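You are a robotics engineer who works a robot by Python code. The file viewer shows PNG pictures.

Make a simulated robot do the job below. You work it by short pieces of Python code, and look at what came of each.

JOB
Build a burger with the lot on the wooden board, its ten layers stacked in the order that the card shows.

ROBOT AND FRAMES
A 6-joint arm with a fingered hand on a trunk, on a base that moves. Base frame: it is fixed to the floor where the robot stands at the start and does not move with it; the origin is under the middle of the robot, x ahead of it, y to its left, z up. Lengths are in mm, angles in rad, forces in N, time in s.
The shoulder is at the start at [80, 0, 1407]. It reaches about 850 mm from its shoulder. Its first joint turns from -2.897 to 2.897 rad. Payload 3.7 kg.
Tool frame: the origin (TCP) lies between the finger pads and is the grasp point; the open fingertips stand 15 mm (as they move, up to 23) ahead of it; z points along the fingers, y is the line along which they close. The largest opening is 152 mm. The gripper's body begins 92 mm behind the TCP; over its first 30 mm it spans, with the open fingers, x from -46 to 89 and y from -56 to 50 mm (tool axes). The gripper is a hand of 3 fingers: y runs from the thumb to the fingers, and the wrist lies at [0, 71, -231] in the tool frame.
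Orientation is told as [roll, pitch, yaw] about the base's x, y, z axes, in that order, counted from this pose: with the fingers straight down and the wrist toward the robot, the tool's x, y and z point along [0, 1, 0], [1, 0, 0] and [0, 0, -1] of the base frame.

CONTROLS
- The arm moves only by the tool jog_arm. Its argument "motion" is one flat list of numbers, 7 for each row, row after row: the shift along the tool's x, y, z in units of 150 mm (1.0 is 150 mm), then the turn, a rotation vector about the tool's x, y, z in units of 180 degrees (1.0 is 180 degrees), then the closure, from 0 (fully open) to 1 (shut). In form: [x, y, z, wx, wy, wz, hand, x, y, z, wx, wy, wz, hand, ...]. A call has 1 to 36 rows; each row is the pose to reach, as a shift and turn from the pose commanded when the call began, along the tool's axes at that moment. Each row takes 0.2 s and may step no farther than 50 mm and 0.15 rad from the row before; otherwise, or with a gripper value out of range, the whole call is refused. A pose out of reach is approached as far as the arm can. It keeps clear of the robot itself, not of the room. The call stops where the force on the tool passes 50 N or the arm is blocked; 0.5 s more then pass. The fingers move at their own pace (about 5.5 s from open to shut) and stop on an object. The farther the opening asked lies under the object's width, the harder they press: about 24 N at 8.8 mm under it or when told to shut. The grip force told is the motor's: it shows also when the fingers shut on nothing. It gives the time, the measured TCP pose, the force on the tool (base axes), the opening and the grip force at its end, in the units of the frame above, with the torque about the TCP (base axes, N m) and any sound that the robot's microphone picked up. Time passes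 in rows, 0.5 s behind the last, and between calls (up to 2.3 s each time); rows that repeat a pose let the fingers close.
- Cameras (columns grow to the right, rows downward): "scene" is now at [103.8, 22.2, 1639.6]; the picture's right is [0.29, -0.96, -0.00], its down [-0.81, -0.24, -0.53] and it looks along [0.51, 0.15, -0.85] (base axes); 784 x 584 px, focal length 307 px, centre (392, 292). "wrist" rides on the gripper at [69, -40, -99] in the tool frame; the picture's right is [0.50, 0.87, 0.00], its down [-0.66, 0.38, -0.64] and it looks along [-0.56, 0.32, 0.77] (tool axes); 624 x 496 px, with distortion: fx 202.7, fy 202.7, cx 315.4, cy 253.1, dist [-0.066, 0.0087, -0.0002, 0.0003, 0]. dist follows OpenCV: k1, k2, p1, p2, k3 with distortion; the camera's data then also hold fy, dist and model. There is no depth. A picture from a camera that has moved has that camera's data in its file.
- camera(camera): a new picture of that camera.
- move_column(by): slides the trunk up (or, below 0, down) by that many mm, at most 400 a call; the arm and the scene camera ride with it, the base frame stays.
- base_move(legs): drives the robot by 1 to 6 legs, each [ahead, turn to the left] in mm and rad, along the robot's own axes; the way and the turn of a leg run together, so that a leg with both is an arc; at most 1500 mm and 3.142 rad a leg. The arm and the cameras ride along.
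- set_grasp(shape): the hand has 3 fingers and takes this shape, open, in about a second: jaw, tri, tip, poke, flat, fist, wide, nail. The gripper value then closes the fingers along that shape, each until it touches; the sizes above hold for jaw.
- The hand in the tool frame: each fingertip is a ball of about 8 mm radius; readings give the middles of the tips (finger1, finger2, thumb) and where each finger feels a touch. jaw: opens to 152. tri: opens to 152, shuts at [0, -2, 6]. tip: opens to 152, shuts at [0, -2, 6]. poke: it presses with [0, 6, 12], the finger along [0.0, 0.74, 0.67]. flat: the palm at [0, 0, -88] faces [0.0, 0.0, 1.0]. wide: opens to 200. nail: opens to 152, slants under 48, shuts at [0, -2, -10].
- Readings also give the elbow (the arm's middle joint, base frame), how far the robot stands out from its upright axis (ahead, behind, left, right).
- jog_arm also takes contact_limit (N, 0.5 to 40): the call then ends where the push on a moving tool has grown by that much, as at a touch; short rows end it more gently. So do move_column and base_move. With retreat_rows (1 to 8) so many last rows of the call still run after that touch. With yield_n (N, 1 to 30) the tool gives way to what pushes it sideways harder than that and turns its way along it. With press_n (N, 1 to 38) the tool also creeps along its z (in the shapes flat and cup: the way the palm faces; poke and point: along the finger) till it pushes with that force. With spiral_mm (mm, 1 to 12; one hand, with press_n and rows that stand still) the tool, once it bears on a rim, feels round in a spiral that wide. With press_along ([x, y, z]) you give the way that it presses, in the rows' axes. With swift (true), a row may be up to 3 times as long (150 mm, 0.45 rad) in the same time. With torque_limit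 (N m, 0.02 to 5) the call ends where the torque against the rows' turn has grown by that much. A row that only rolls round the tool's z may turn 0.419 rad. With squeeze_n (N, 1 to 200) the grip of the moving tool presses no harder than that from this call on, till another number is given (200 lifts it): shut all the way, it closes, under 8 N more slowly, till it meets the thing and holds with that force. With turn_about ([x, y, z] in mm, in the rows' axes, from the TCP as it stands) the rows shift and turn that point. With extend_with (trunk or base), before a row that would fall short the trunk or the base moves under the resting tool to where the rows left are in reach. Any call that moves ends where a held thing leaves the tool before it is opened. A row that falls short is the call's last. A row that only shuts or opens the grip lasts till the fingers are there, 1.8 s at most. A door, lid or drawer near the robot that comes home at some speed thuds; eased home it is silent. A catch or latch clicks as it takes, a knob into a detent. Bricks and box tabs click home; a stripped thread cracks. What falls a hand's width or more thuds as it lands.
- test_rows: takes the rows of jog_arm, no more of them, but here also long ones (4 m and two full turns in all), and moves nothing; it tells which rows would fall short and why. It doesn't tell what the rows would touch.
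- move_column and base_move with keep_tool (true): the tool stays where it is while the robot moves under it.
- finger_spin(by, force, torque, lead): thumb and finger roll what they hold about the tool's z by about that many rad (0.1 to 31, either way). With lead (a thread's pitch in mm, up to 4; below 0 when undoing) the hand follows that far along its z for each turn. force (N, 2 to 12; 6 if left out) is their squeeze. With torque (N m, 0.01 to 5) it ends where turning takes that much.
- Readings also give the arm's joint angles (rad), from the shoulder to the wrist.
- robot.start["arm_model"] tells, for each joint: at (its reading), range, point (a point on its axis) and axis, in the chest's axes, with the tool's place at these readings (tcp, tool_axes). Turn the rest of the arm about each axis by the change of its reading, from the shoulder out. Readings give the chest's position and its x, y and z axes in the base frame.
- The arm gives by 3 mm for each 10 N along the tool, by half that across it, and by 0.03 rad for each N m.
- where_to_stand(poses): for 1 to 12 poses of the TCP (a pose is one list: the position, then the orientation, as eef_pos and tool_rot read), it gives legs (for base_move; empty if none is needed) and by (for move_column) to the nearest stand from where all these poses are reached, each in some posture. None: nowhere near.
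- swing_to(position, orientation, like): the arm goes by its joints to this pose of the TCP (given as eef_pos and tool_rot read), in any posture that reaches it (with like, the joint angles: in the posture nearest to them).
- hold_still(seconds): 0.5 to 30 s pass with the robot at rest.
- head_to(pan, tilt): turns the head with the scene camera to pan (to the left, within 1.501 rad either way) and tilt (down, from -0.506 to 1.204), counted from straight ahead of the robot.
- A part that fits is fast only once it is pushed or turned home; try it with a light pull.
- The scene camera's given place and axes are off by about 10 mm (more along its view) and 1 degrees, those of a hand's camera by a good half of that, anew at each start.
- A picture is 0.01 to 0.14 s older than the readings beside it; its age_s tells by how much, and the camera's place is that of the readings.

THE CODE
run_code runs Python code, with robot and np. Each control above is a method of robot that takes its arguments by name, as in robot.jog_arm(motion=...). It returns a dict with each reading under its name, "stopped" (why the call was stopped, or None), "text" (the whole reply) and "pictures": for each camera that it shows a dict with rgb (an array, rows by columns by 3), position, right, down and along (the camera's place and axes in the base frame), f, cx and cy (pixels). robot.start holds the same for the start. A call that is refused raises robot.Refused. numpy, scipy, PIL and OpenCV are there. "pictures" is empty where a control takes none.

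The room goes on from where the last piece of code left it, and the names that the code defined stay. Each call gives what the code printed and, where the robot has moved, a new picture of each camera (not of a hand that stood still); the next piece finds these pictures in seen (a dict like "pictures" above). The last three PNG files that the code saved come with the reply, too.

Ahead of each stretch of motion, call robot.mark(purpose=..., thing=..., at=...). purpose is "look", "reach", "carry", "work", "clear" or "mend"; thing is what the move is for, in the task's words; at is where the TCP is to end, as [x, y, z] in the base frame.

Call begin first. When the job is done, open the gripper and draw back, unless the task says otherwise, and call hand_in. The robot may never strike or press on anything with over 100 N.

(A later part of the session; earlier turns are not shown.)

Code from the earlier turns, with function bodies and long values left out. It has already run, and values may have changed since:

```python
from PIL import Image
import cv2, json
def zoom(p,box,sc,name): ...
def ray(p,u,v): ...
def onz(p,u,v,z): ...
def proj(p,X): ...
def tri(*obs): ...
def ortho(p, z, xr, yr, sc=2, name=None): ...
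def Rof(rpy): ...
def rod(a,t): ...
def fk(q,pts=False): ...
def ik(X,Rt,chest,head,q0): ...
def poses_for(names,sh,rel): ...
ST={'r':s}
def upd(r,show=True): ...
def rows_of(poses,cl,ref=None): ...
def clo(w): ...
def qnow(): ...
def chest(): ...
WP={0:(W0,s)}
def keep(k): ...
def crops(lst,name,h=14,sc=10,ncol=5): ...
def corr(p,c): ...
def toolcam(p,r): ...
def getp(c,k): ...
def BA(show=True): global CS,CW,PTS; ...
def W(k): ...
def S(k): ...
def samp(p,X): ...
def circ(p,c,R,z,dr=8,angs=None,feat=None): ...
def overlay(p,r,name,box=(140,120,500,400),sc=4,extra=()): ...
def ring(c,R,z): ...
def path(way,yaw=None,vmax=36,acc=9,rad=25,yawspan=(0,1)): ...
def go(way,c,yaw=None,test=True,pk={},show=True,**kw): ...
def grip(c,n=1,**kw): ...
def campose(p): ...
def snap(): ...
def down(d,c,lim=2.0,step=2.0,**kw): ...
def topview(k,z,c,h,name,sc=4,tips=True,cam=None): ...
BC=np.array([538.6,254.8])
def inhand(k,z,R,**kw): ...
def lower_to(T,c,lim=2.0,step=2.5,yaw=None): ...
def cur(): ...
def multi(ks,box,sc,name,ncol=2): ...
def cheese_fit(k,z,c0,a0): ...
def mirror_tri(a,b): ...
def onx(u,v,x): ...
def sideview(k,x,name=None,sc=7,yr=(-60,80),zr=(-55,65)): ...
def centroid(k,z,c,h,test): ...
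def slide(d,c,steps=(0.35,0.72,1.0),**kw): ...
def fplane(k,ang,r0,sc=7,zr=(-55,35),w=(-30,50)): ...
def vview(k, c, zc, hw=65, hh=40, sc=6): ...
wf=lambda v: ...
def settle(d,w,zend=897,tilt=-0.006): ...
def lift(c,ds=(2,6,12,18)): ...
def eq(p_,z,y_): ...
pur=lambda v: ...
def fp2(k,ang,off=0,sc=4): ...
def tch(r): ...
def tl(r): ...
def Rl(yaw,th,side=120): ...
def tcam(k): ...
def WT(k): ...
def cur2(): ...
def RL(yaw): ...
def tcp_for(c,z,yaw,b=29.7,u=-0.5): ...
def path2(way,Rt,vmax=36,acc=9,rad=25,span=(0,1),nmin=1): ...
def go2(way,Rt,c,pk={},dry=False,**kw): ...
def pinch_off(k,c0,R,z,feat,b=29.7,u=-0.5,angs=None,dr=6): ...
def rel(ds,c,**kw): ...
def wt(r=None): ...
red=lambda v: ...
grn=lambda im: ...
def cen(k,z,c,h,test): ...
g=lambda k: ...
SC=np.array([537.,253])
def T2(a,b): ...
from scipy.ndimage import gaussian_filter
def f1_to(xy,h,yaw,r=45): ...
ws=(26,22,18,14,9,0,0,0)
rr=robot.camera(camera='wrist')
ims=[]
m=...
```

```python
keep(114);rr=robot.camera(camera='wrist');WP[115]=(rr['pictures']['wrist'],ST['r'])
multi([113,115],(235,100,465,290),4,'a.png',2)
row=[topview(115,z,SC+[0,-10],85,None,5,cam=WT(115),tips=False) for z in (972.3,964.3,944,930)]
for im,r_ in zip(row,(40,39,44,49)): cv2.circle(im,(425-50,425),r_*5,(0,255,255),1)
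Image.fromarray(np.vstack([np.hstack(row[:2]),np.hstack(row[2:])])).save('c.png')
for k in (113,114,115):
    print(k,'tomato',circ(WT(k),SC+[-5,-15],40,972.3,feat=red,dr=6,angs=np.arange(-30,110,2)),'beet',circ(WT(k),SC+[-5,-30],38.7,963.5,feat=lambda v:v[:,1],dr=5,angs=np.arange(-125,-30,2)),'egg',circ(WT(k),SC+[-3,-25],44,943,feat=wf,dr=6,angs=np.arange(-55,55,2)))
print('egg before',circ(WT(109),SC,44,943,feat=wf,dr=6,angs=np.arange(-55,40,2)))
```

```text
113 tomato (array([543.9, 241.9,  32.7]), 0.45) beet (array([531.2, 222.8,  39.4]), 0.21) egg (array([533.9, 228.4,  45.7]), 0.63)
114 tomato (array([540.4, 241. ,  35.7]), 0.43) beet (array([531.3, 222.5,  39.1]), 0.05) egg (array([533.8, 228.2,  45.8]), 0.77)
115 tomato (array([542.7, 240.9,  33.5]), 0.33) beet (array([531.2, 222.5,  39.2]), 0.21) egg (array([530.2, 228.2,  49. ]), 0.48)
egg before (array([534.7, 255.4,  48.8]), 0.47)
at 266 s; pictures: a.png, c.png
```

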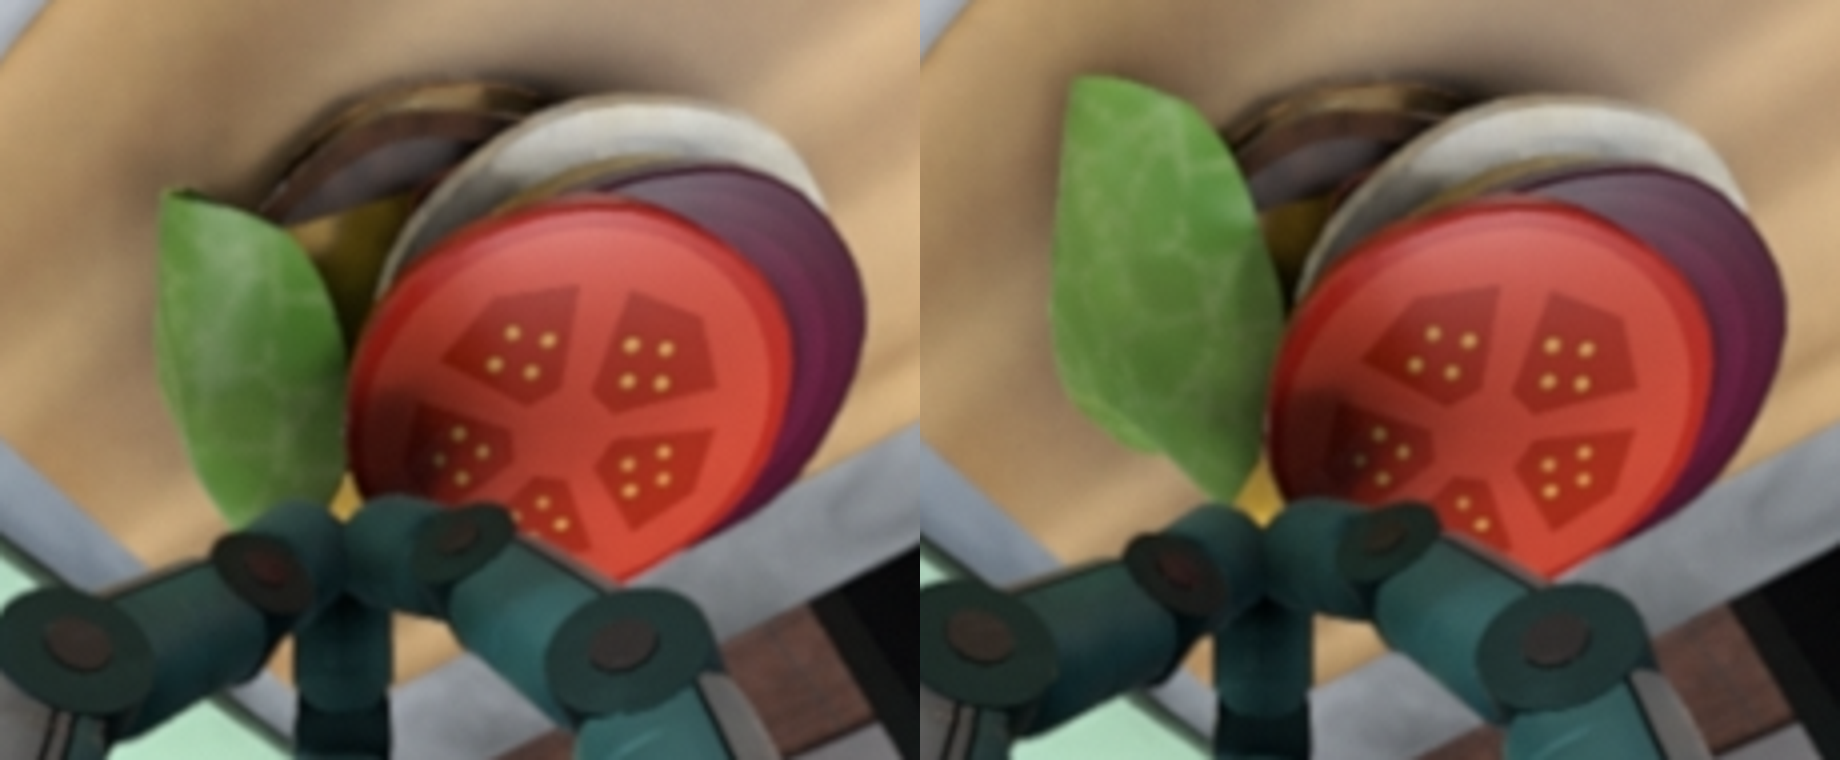

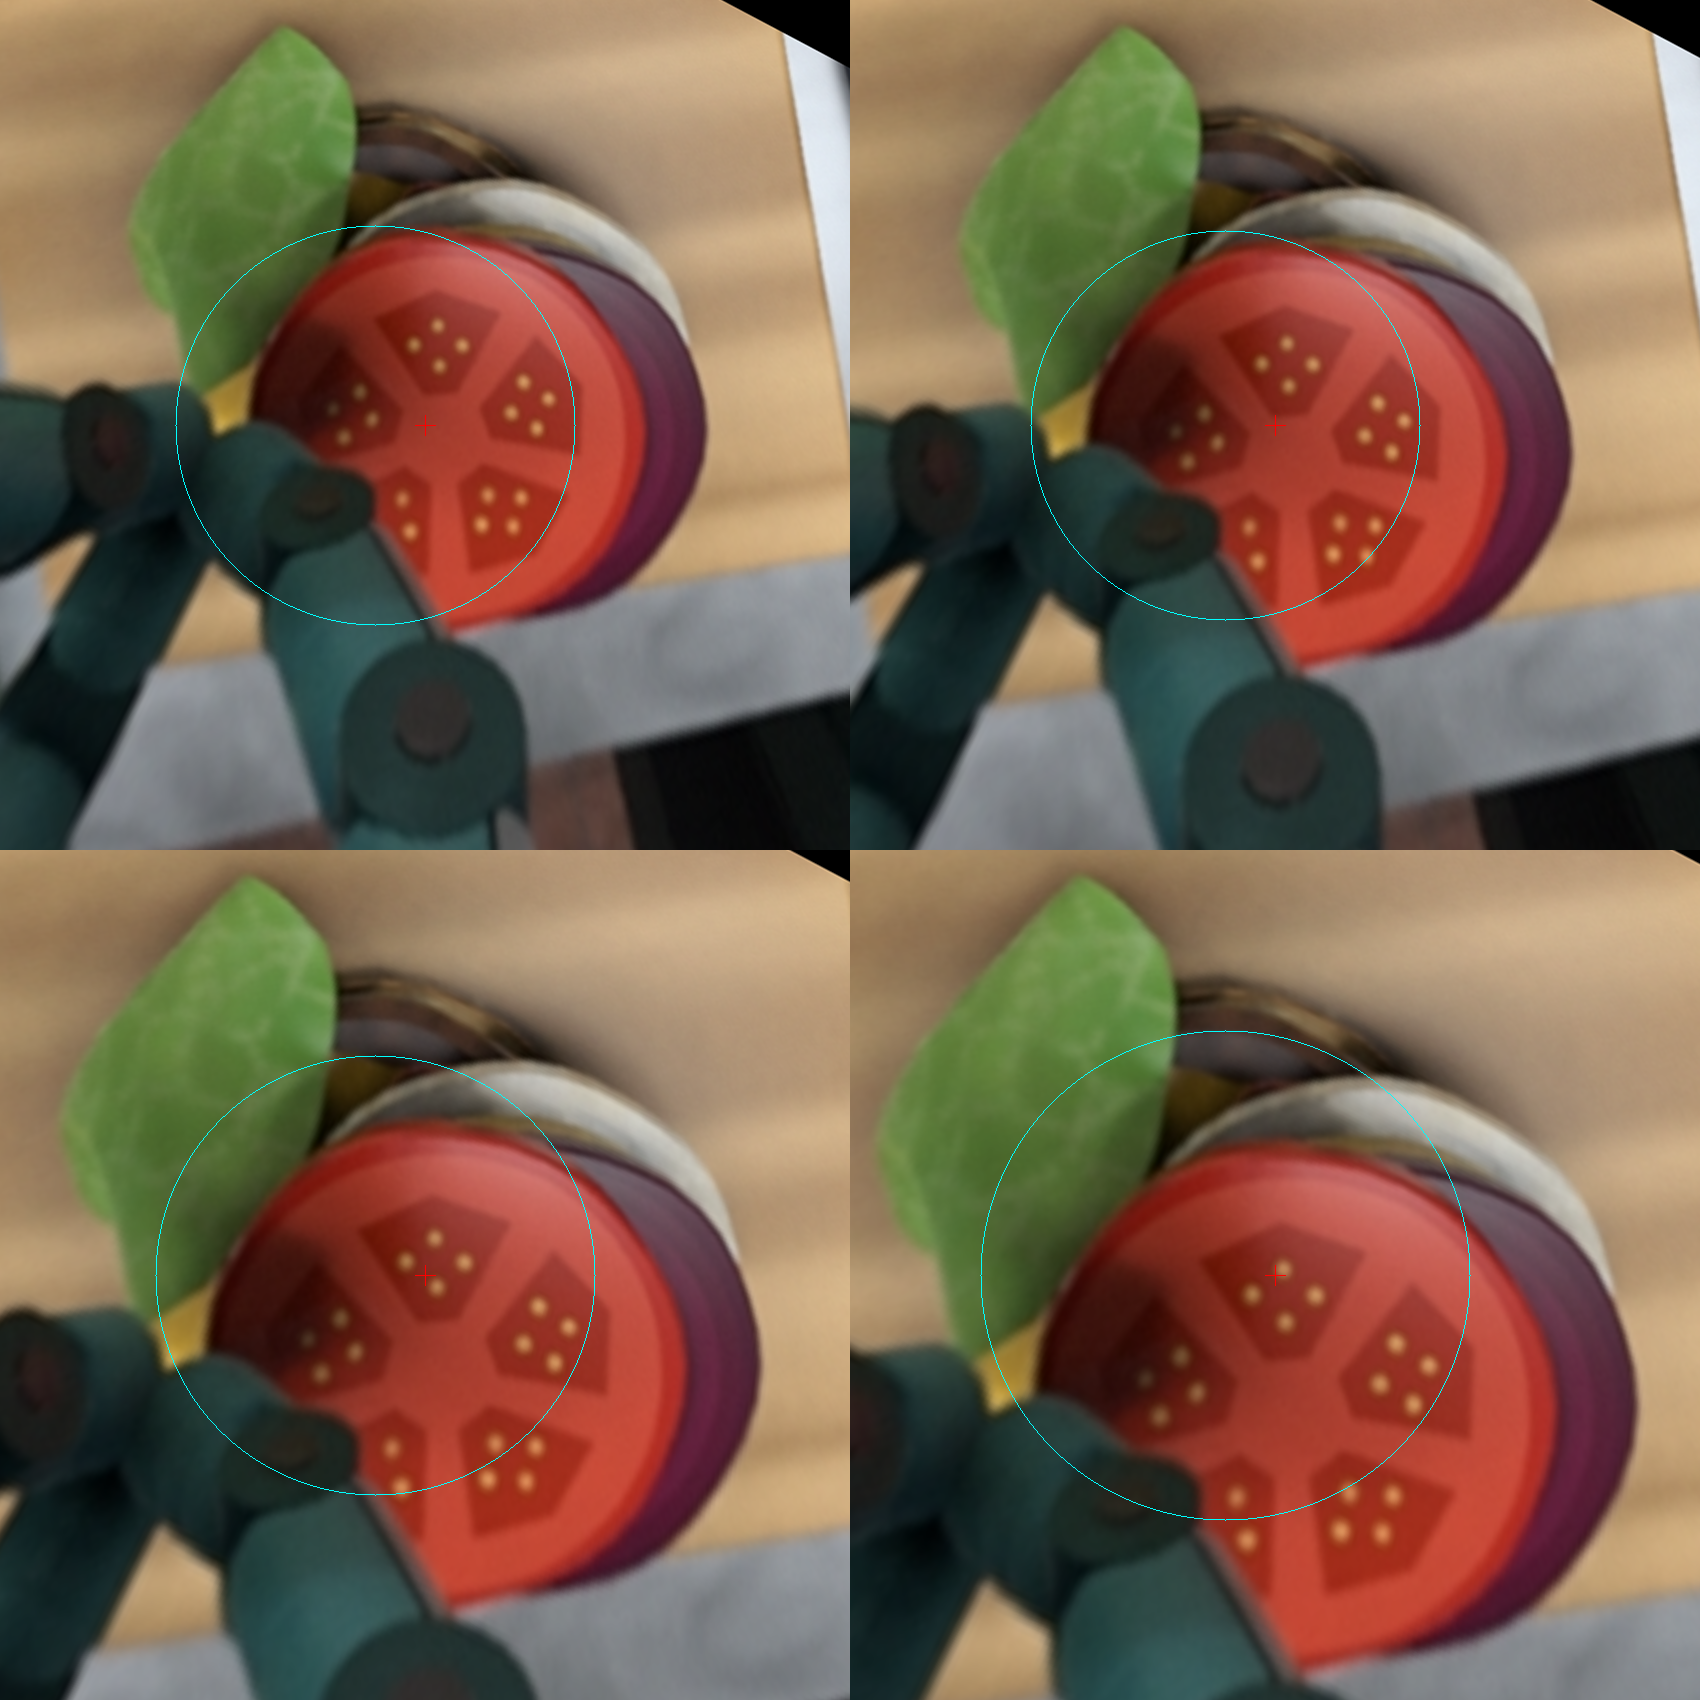

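```python
robot.mark(purpose='mend',thing='shifted layers of the burger',at=[538,254,950])
r=go2([[534,231,996]],Rof([0,0,-2.62]),clo(106),pk=dict(vmax=5,acc=2,nmin=13));wt()
WP[116]=(snap(),ST['r']);multi([116],(195,100,425,300),5,'a.png',1)
Image.fromarray(np.hstack([topview(116,z,SC+[10,0],100,None,4,cam=WT(116)) for z in (966,915)])).save('c.png')
```

```text
{'t': 268.5, 'stopped': None, 'eef_pos': [536.1, 232.8, 997.1], 'tool_rot': [0.0, 0.006, -2.615], 'ft_force': [0.1, -0.2, 0.2], 'torque': [0.0, -0.02, 0.01], 'width': 107.1, 'grip_force': 0.0, 'fingertips': [[52.6, 30.9, 7.1], [-53.5, 31.4, 6.4], [0.5, -61.0, 6.3]], 'joint angles': [1.473, 0.028, 0.0, 2.332, 0.426, -1.756, 2.676], 'chest position': [202.2, 156.6, 1407.3]}
   ["joints allow a turn about the tool's z of: [0.349, -0.524]"]
  at [534.8 231.8 997.9]
   mid [534.6 170.8 990.6] touch None
   mid [480.8 262.3 991.3] touch None
   mid [587.8 262.1 992. ] touch None
at 269 s; pictures: scene, wrist, a.png, c.png
```

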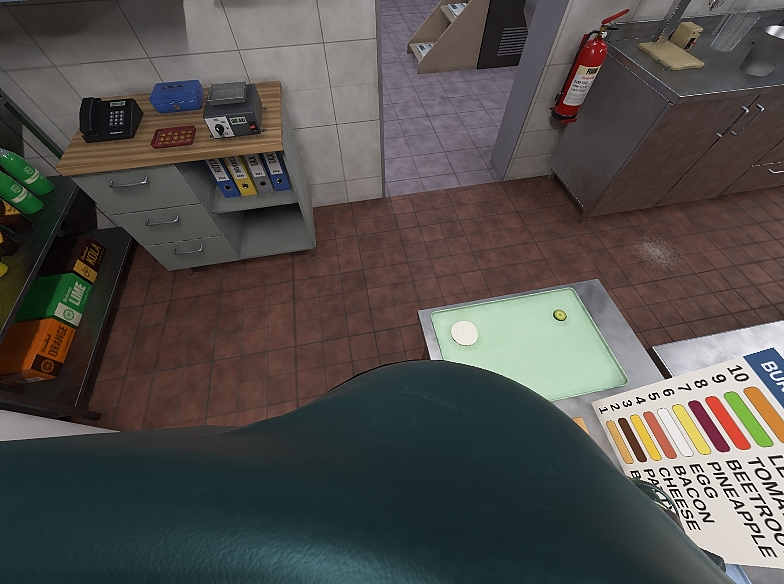

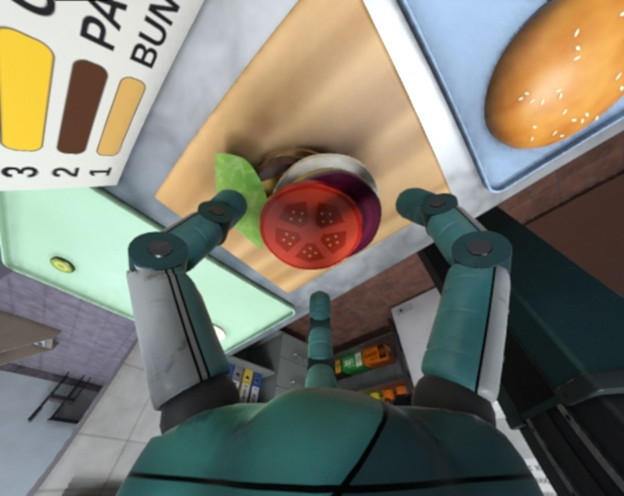

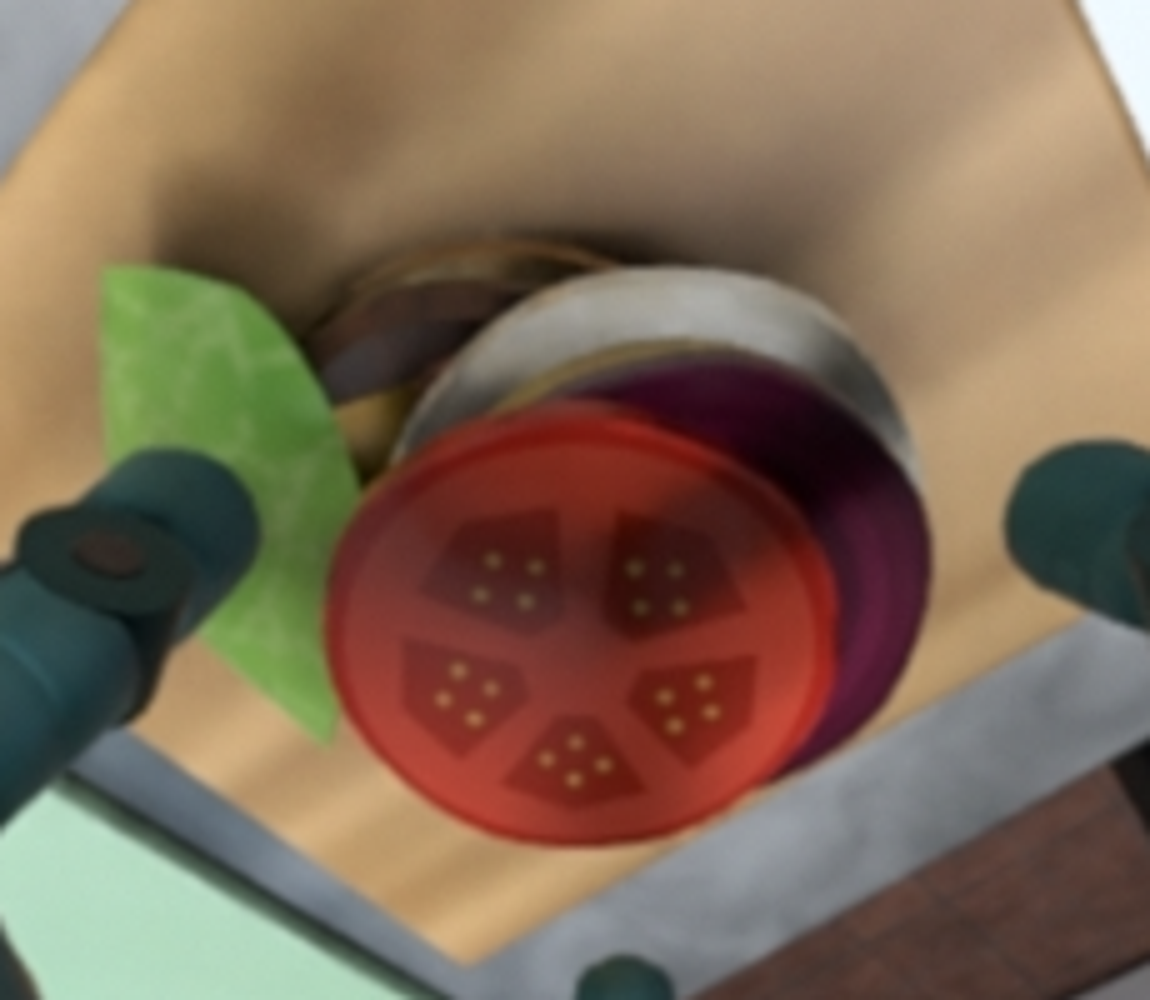

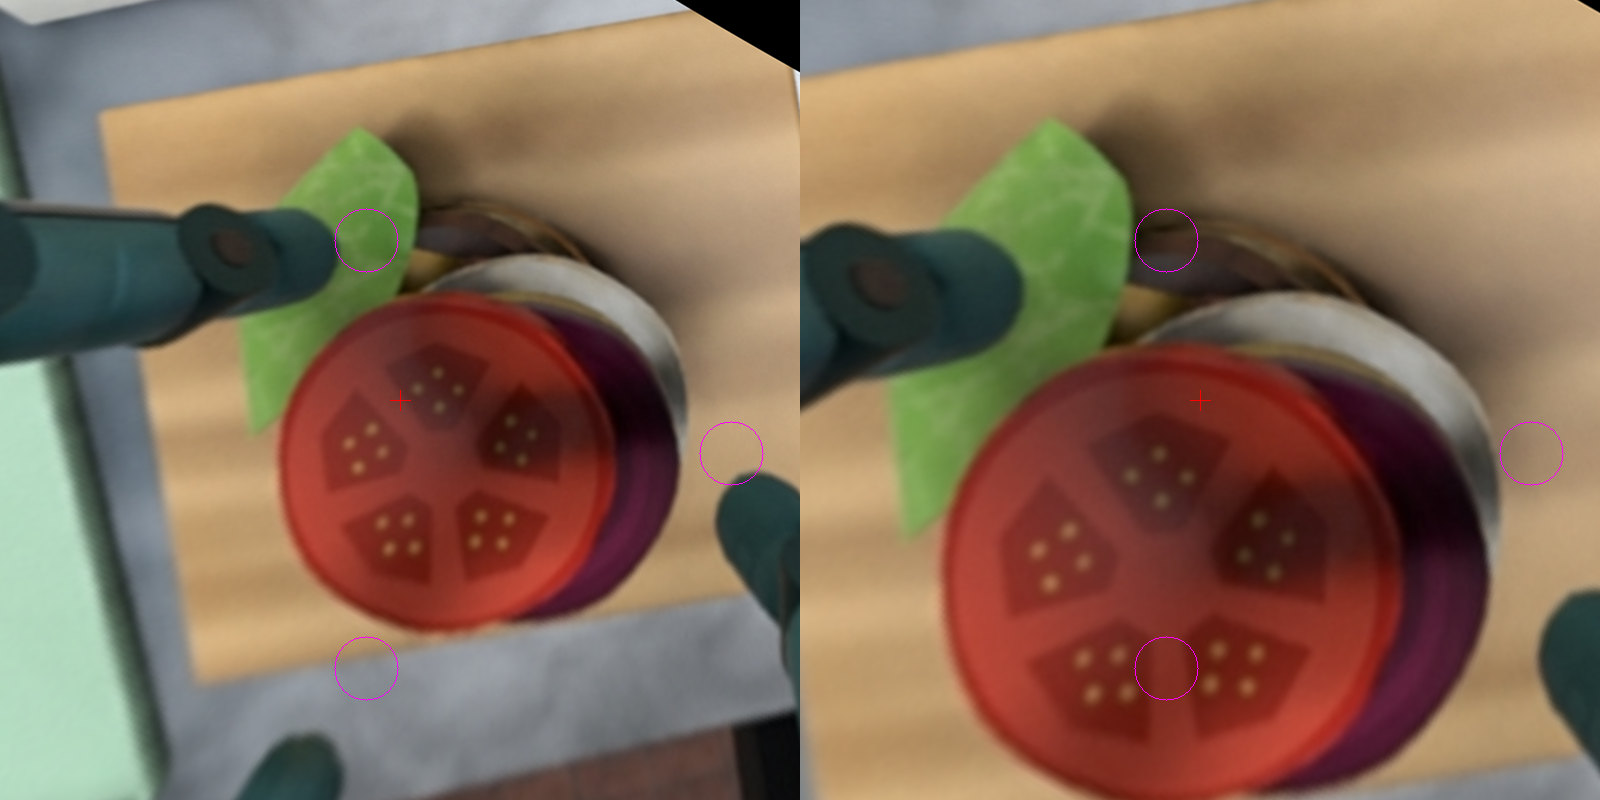

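```python
keep(117);rr=robot.camera(camera='wrist');WP[118]=(rr['pictures']['wrist'],ST['r'])
print('change',[int((grn(WP[a][0]['rgb'][140:260,200:275].astype(float))^grn(WP[118][0]['rgb'][140:260,200:275].astype(float))).sum()) for a in (116,117)])
grn2=lambda im:((im[...,1]-im[...,2])>0.28*im[...,1])&(im[...,1]>1.08*im[...,0])
def sweep(ka,kb,c,h,zs,st=7,q=0.55,s2=9):
    sc_=[]
    for z in zs:
        A=[ortho(WT(k),z,(c[0]-h,c[0]+h),(c[1]-h,c[1]+h),3).astype(float) for k in (ka,kb)]
        mk=grn2(A[0])&grn2(A[1])
        A=[np.log(a.sum(2)+30) for a in A];A=[gaussian_filter(a,1.2)-gaussian_filter(a,5) for a in A]
        n=gaussian_filter(A[0]*A[1],s2)/np.sqrt(gaussian_filter(A[0]**2,s2)*gaussian_filter(A[1]**2,s2)+1e-12)
        sc_.append(np.where(mk,n,-1))
    sc_=np.array(sc_);H=zs[sc_.argmax(0)];Q=sc_.max(0);I=range(9,6*h-5,3*st)
    print('      '+' '.join('%4d'%(c[1]+h-j/3) for j in I))
    for i in I: print('%4d: '%(c[0]+h-i/3)+' '.join('%4.0f'%(H[i,j]) if Q[i,j]>q else '   .' for j in I))
sweep(115,118,(570,300),60,np.arange(895,975,1.5))
def T3(ka,a,kb,b): return tri((WT(ka),*a),(WT(kb),*b))
print('tip',T3(115,((1075-920)/4+235,78/4+100),118,(105/5+195,267/5+100)))
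print('far',T3(115,((1228-920)/4+235,505/4+100),118,(330/5+195,745/5+100)))
print('corner',T3(115,((1185-920)/4+235,103/4+100),118,(245/5+195,290/5+100)))
print('tomato',circ(WT(118),(535,239),40,972.3,feat=red,dr=6,angs=np.arange(10,230,2)),'beet',circ(WT(118),(531,222.5),38.7,963.5,feat=lambda v:v[:,1],dr=5,angs=np.arange(-160,-10,2)),'egg',circ(WT(118),(534,228),45,944,feat=wf,dr=6,angs=np.arange(-75,50,2)))
```

```text
change [260, 240]
       357  350  343  336  329  322  315  308  301  294  287  280  273  266  259  252  245
 627:    .    .    .    .    .    .    .    .    .    .    .    .    .    .    .    .    .
 620:    .    .    .    .    .    .    .    .    .    .    .    .    .    .    .    .    .
 613:    .    .    .    .    .    .    .    .    .    .    .  934    .    .    .    .    .
 606:    .    .    .    .    .    .    .    .    .    .  937  936  931    .    .    .    .
 599:    .    .    .    .    .    .    .    .    .    .  940  937  934  931    .    .    .
 592:    .    .    .    .    .    .    .    .    .    .    .  937  934  932    .    .    .
 585:    .    .    .    .    .    .    .    .    .    .    .    .  937  934    .    .    .
 578:    .    .    .    .    .    .    .    .    .    .    .    .  940  936    .    .    .
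 571:    .    .    .    .    .    .    .    .    .    .    .    .  943  942    .    .    .
 564:    .    .    .    .    .    .    .    .    .    .    .    .    .    .    .    .    .
 557:    .    .    .    .    .    .    .    .    .    .    .  960    .    .    .    .    .
 550:    .    .    .    .    .    .    .    .    .  958    .  974    .    .    .    .    .
 543:    .    .    .    .    .    .    .    .    .    .    .    .    .    .    .    .    .
 536:    .    .    .    .    .    .    .    .    .    .    .    .    .    .    .    .    .
 529:    .    .    .    .    .    .    .    .    .    .    .    .    .    .    .    .    .
 522:    .    .    .    .    .    .    .    .    .    .    .    .    .    .    .    .    .
 515:    .    .    .    .    .    .    .    .    .    .    .    .    .    .    .    .    .
tip (array([616.5, 281.4, 931.8]), [0.1, 0.1])
far (array([535.3, 293.1, 960.1]), [0.6, 0.6])
corner (array([601.8, 266.7, 925.4]), [0.5, 0.5])
tomato (array([534.1, 239.1,  40.3]), 0.25) beet (array([530.7, 226.9,  43.6]), 0.26) egg (array([531.2, 225.8,  48.1]), 0.23)
at 269 s; pictures: none, as the robot has not moved
```

```python
RM=Rl(-2.62,0.04,60)
robot.mark(purpose='mend',thing='tomato',at=[533,225,970.5])
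r=go2([[533.5,231.5,970.5]],RM,clo(106),pk=dict(vmax=9,acc=4));wt()
X=cur2()[0];d=np.array([533,225,970.5])-X;print(d)
if tch(r) is None and np.abs(d).max()<9:
    ws=np.linspace(106,77,8)[1:]
    r=rel([d*np.array([i/7,i/7,min(1,i/2)]) for i in range(1,8)],[clo(w) for w in ws],squeeze_n=2);wt()
WP[119]=(snap(),ST['r']);multi([119],(175,100,425,320),5,'a.png',1)
print('tomato',circ(WT(119),(533,226),40,972.3,feat=red,dr=6,angs=np.arange(0,360,3)),'egg',circ(WT(119),(534,228),45,944,feat=wf,dr=6,angs=np.arange(-75,20,2)))
```

```text
{'t': 269.8, 'stopped': None, 'eef_pos': [533.1, 232.1, 968.4], 'tool_rot': [-0.029, 0.012, -2.623], 'ft_force': [1.0, 0.1, -0.5], 'torque': [-0.04, 0.07, 0.02], 'width': 107.1, 'grip_force': 0.0, 'fingertips': [[52.6, 30.9, 7.1], [-53.5, 31.4, 6.4], [0.5, -61.0, 6.3]], 'joint angles': [1.496, -0.019, 0.0, 2.26, 0.45, -1.658, 2.637], 'chest position': [202.1, 156.7, 1407.3]}
   ["joints allow a turn about the tool's z of: [0.349, -0.698]"]
  at [532.5 231.6 969.6]
   mid [531.8 170.9 960.5] touch None
   mid [478.7 262.6 964.4] touch None
   mid [585.7 261.6 964. ] touch None
[ 0.50401756 -6.6011625   0.94126118]
{'t': 272.4, 'stopped': None, 'eef_pos': [533.8, 224.4, 970.3], 'tool_rot': [-0.029, 0.012, -2.623], 'ft_force': [0.6, -1.5, -0.1], 'torque': [0.02, -0.01, 0.01], 'width': 82.8, 'grip_force': 1.7, 'fingertips': [[40.2, 24.0, 5.6], [-43.6, 24.5, 6.7], [-0.2, -50.6, 6.4]], 'joint angles': [1.524, -0.014, 0.0, 2.255, 0.464, -1.669, 2.62], 'chest position': [202.2, 156.5, 1407.3]}
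   ['touch: [[34.2, 19.0, 7.3], [-38.6, 19.2, 6.1], [-1.6, -43.4, 5.8]]', "joints allow a turn about the tool's z of: [0.349, -0.698]"]
  at [533.2 225.1 970.7]
   272.4 jaw w83 g1.7 z970.3 F-0.1 | r46.8 z5.6 (-7.7 -1.3 1.7) | r50.0 z6.7 (-7.0 2.1 -0.6) | r50.6 z6.4 (-7.2 -1.4 -0.6)
   mid [532.2 178.5 963.5] touch [533.6 186.2 962.1]
   mid [490.3 251.  965. ] touch [497.4 249.3 965.5]
   mid [577.  250.5 964.9] touch [570.1 248.1 965.5]
tomato (array([535.9, 225.8,  39.6]), 1.09) egg (array([532.6, 225.8,  46.7]), 0.23)
at 273 s; pictures: scene, wrist, a.png
```

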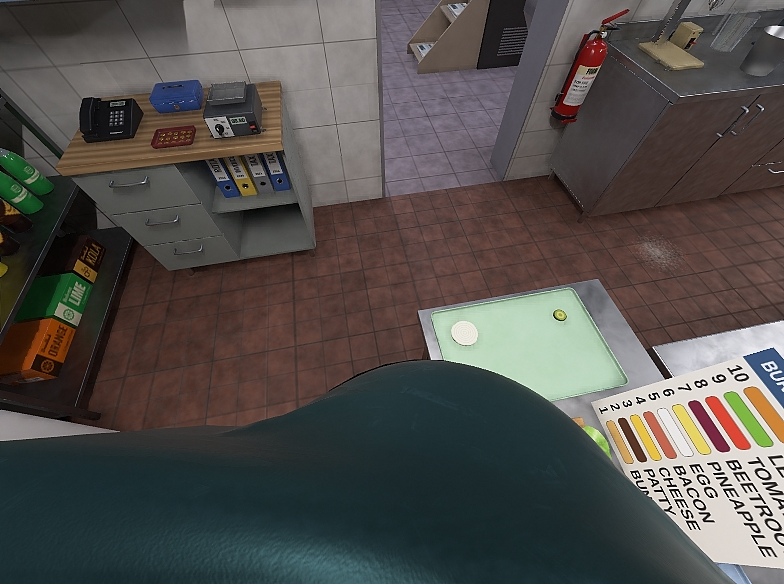

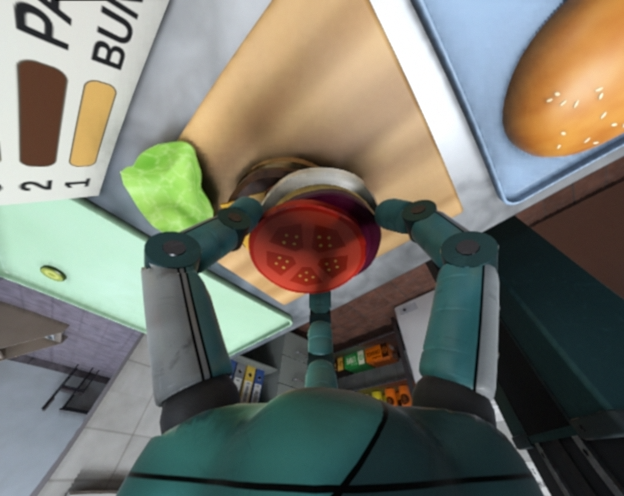

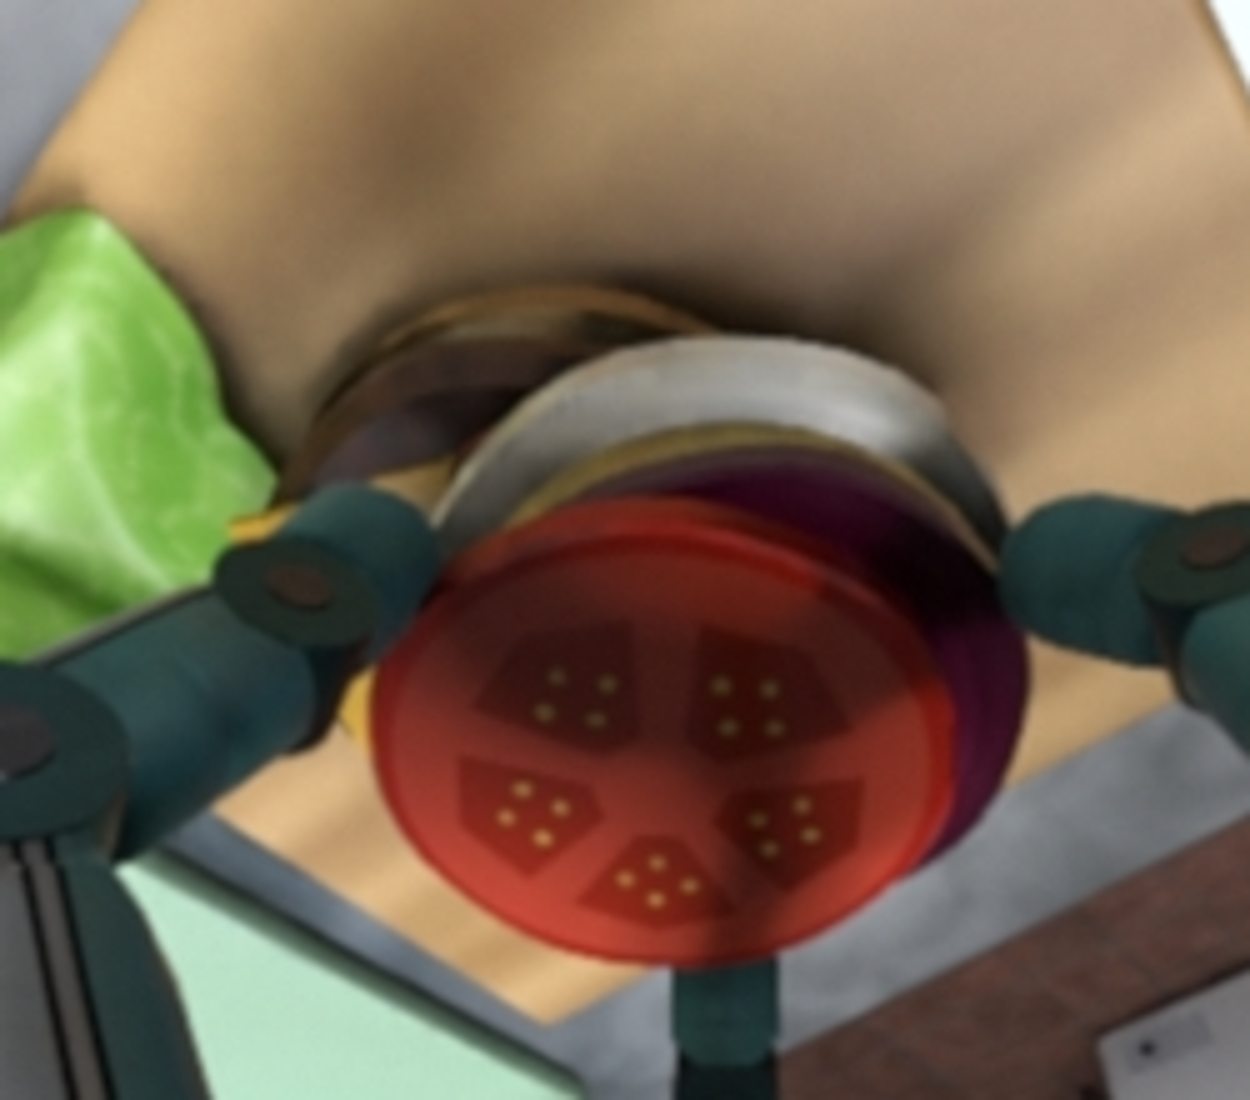

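```python
keep(120)
robot.mark(purpose='mend',thing='shifted layers of the burger',at=[538,253,971])
r=rel([[0.25*i,1.5*i,0] for i in range(1,9)],clo(73),squeeze_n=3);wt()
WP[121]=(snap(),ST['r']);multi([120,121],(205,130,405,310),4,'a.png',2)
def stackview(ks,name):
    ims=[]
    for k in ks:
        row=[topview(k,z,BC,75,None,4,cam=WT(k),tips=False) for z in (972.3,944,930)]
        for im,r_ in zip(row,(40,45,49)): cv2.circle(im,(300,300),r_*4,(0,255,255),1)
        ims.append(np.hstack(row))
    Image.fromarray(np.vstack(ims)).save(name)
stackview((120,121),'c.png')
print('egg',circ(WT(121),(535,234),45,944,feat=wf,dr=9,angs=np.arange(-75,20,2)))
```

```text
{'t': 275.0, 'stopped': None, 'eef_pos': [537.2, 237.1, 970.9], 'tool_rot': [-0.028, 0.012, -2.623], 'ft_force': [0.0, -0.1, -0.3], 'torque': [-0.03, 0.01, 0.01], 'width': 81.3, 'grip_force': 3.5, 'fingertips': [[39.1, 23.0, 5.8], [-43.6, 24.5, 6.7], [-0.2, -50.6, 6.4]], 'joint angles': [1.475, -0.012, 0.0, 2.253, 0.436, -1.653, 2.653], 'chest position': [202.1, 156.7, 1407.3]}
   ['touch: [[33.5, 19.3, 8.1], [-38.0, 19.8, 5.6], [-1.1, -43.5, 6.1]]', "joints allow a turn about the tool's z of: [0.349, -0.698]"]
  at [536.9 236.5 971.1]
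   275.0 jaw w81 g3.5 z970.9 F-0.3 | r45.4 z5.8 (-6.7 -0.4 2.3) | r50.0 z6.7 (-7.2 1.3 -1.1) | r50.6 z6.4 (-7.1 -0.9 -0.3)
   mid [536.3 191.4 963.9] touch [536.7 198.1 961.8]
   mid [493.9 262.4 965.4] touch [500.8 259.8 966.4]
   mid [580.7 262.  965.3] touch [574.1 259.2 965.5]
egg (array([537.5, 232.1,  44.6]), 0.16)
at 275 s; pictures: scene, wrist, a.png, c.png
```

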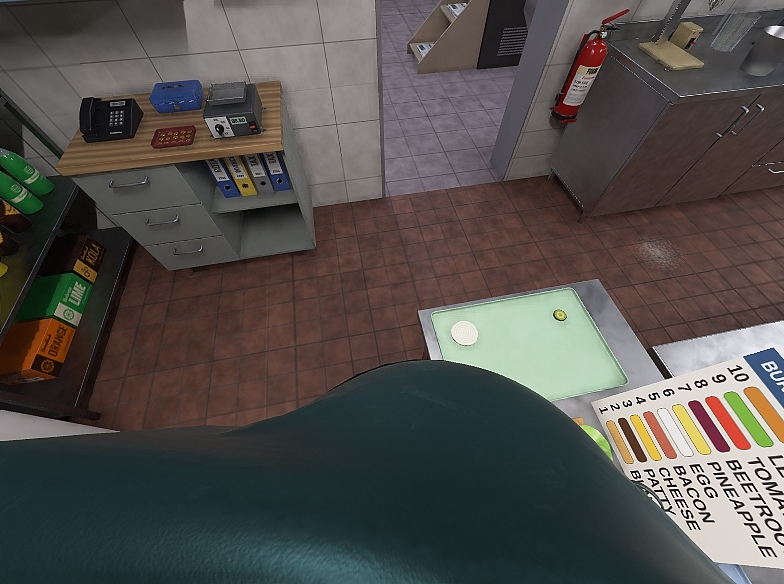

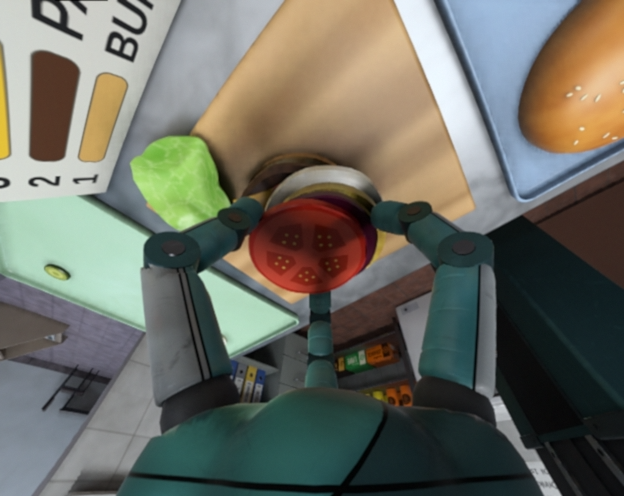

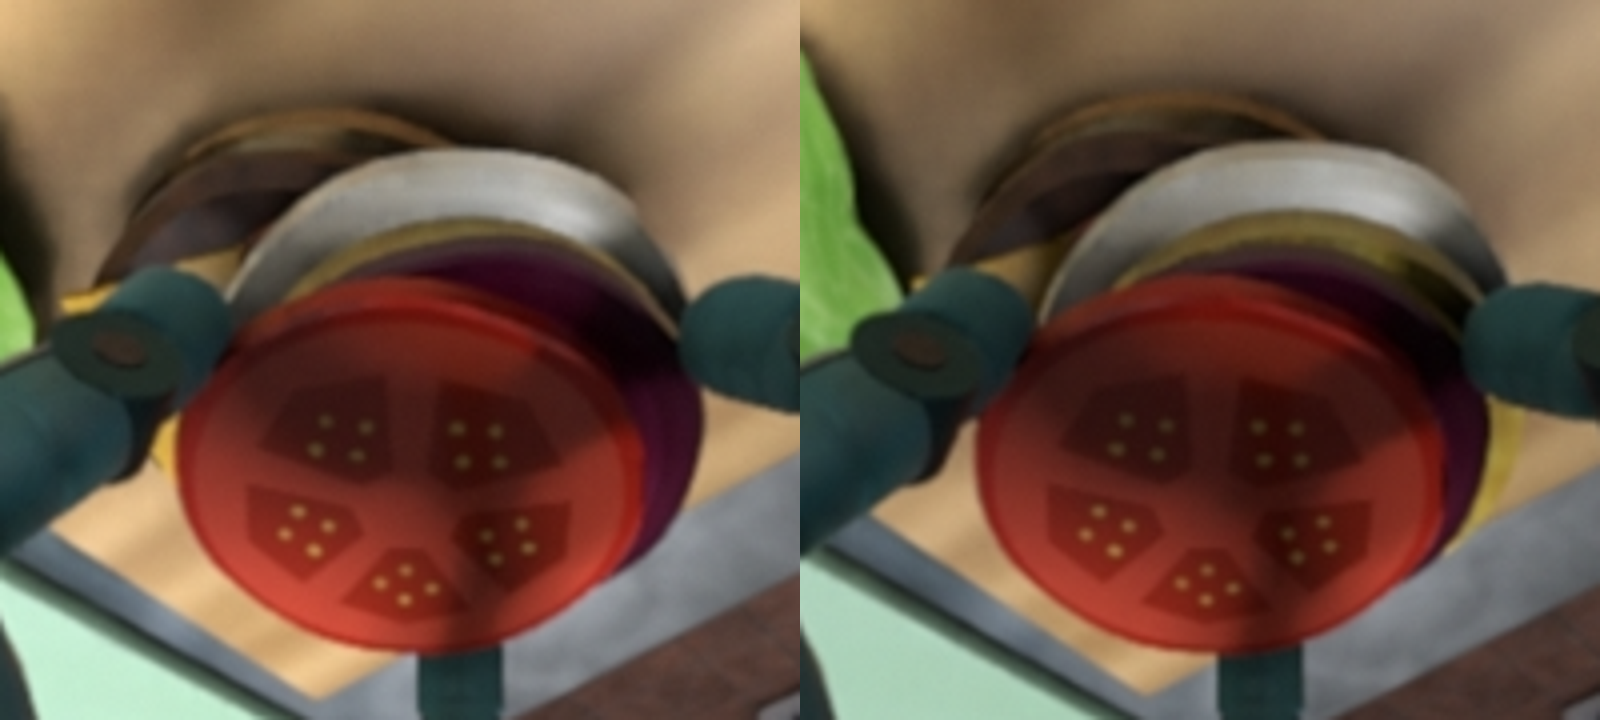

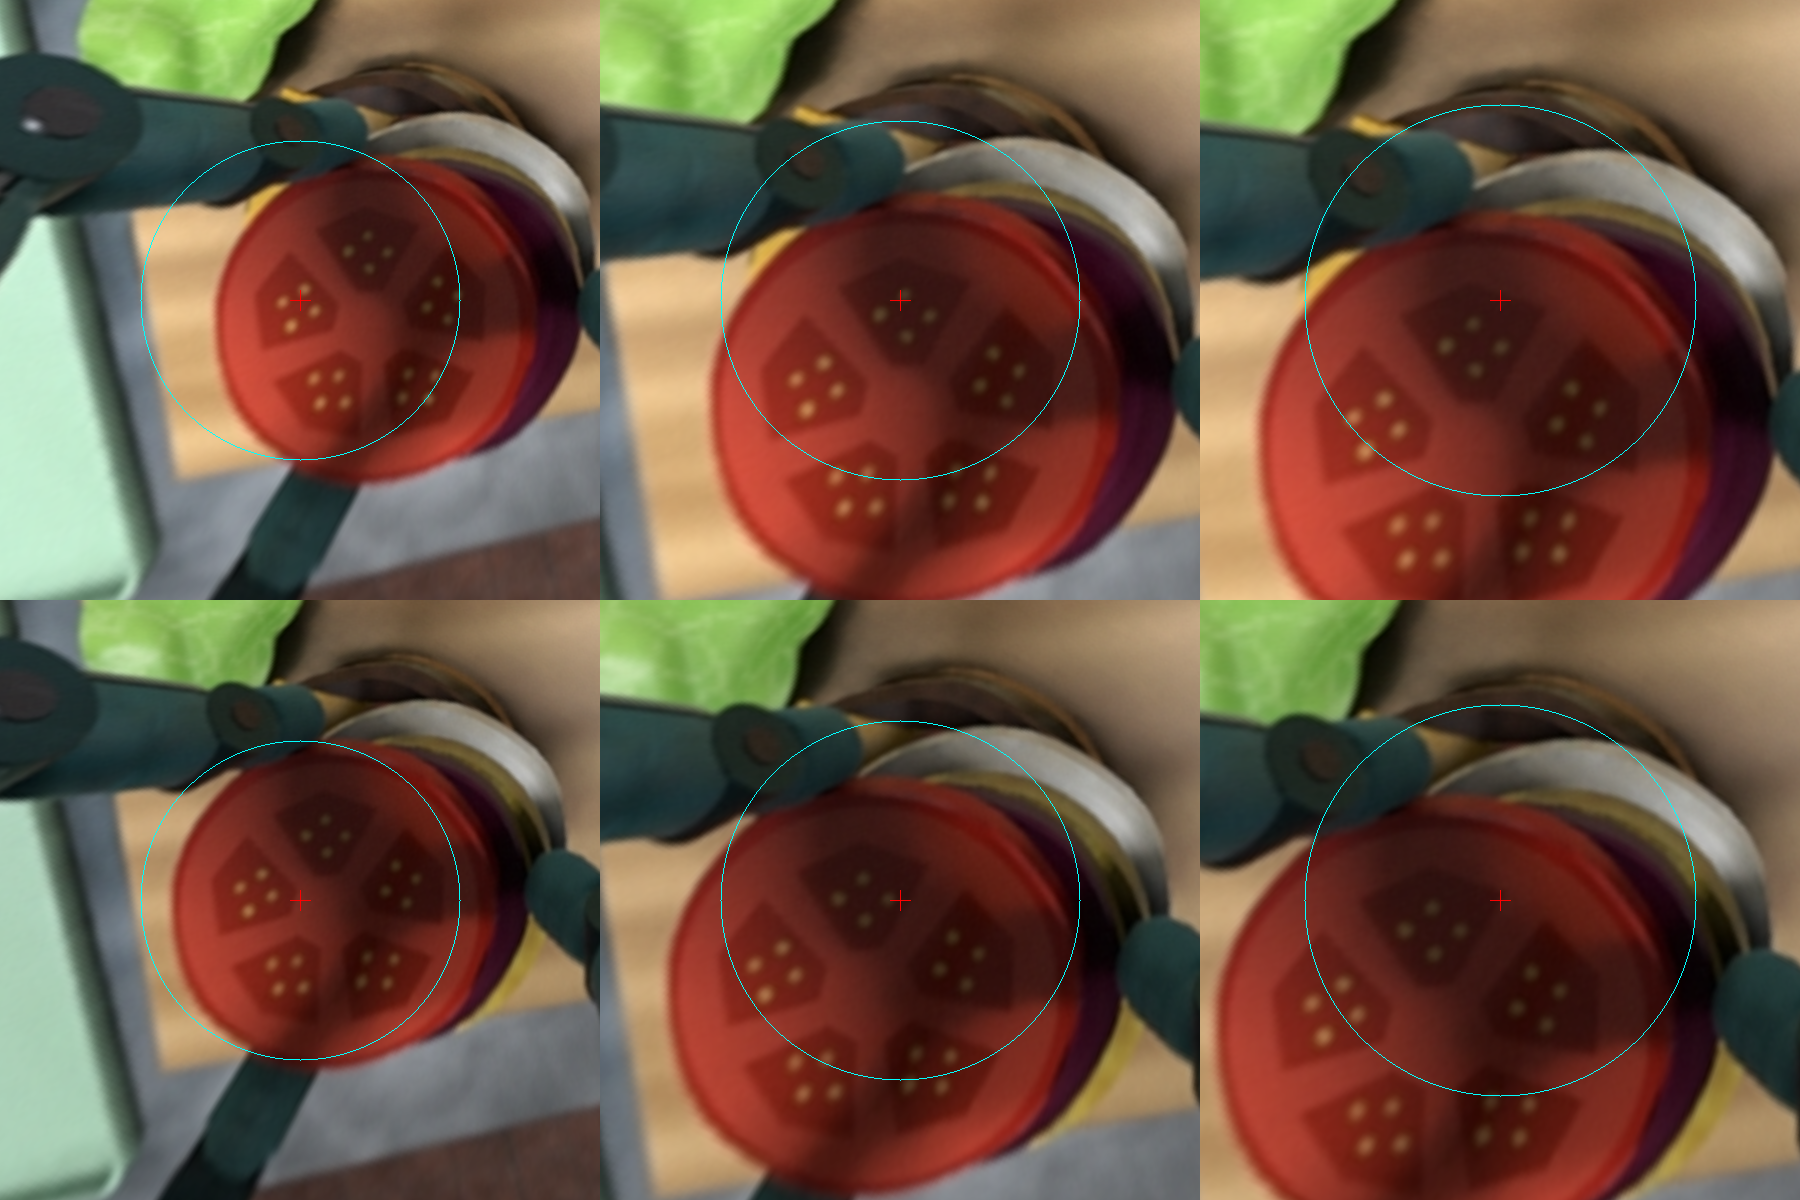

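```python
robot.mark(purpose='mend',thing='egg',at=[538.5,260,951])
X=cur2()[0];d=np.array([537,233.5,950.8])-X
r=rel([[0,0,0],d*[0.5,0.5,0],d*[1,1,0.2],d*[1,1,0.55],d*[1,1,0.85],d],[clo(94)]+[clo(100)]*5);wt()
WP[122]=(snap(),ST['r'])
if tch(r) is None:
    X=cur2()[0];d=np.array([538.3,259.5,950.8])-X
    r=rel([d*[t,t,min(1,4*t)] for t in np.linspace(0.12,1,21)],clo(100));wt()
WP[123]=(snap(),ST['r']);multi([122,123],(205,130,425,340),4,'a.png',2);stackview((122,123),'c.png')
print('egg',circ(WT(123),BC,45,944,feat=wf,dr=7,angs=np.arange(-75,20,2)))
```

```text
{'t': 277.3, 'stopped': None, 'eef_pos': [536.0, 233.5, 949.6], 'tool_rot': [-0.032, 0.011, -2.622], 'ft_force': [0.5, 0.2, -0.7], 'torque': [-0.02, -0.04, -0.03], 'width': 98.5, 'grip_force': 0.0, 'fingertips': [[49.8, 29.3, 6.0], [-49.6, 29.1, 5.7], [0.1, -57.5, 6.3]], 'joint angles': [1.487, -0.044, 0.0, 2.204, 0.443, -1.585, 2.609], 'chest position': [202.2, 156.7, 1407.3]}
   ["joints allow a turn about the tool's z of: [0.349, -0.698]"]
  at [534.8 233.5 949.9]
   277.3 jaw w98 g0.0 z949.6 F-0.7 | r57.8 z6.0 | r57.5 z5.7 | r57.5 z6.3
   mid [534. 176. 942.] touch None
   mid [484.9 262.3 945.4] touch None
   mid [584.7 262.2 944.2] touch None
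{'t': 281.7, 'stopped': None, 'eef_pos': [540.4, 259.5, 951.0], 'tool_rot': [-0.028, 0.009, -2.624], 'ft_force': [0.1, -1.3, 0.7], 'torque': [0.0, -0.01, -0.02], 'width': 100.0, 'grip_force': 0.1, 'fingertips': [[50.7, 28.9, 5.1], [-49.6, 29.1, 5.7], [0.1, -57.5, 6.3]], 'joint angles': [1.386, -0.04, 0.0, 2.199, 0.386, -1.548, 2.686], 'chest position': [202.2, 156.5, 1407.3]}
   ['touch: [[44.9, 26.8, 7.8], -, -]', "joints allow a turn about the tool's z of: [0.175, -0.873]"]
  at [540.1 258.5 951.7]
   281.7 jaw w100 g0.1 z951.0 F0.7 | r58.4 z5.1 (-6.1 1.1 2.7) | r57.5 z5.7 | r57.5 z6.3
   mid [540.  200.3 944.9] touch [539.  206.5 942.3]
   mid [490.2 287.3 947.2] touch None
   mid [590.  287.1 945.9] touch None
egg (array([529.1, 251.1,  49. ]), 0.23)
at 282 s; pictures: scene, wrist, a.png, c.png
```

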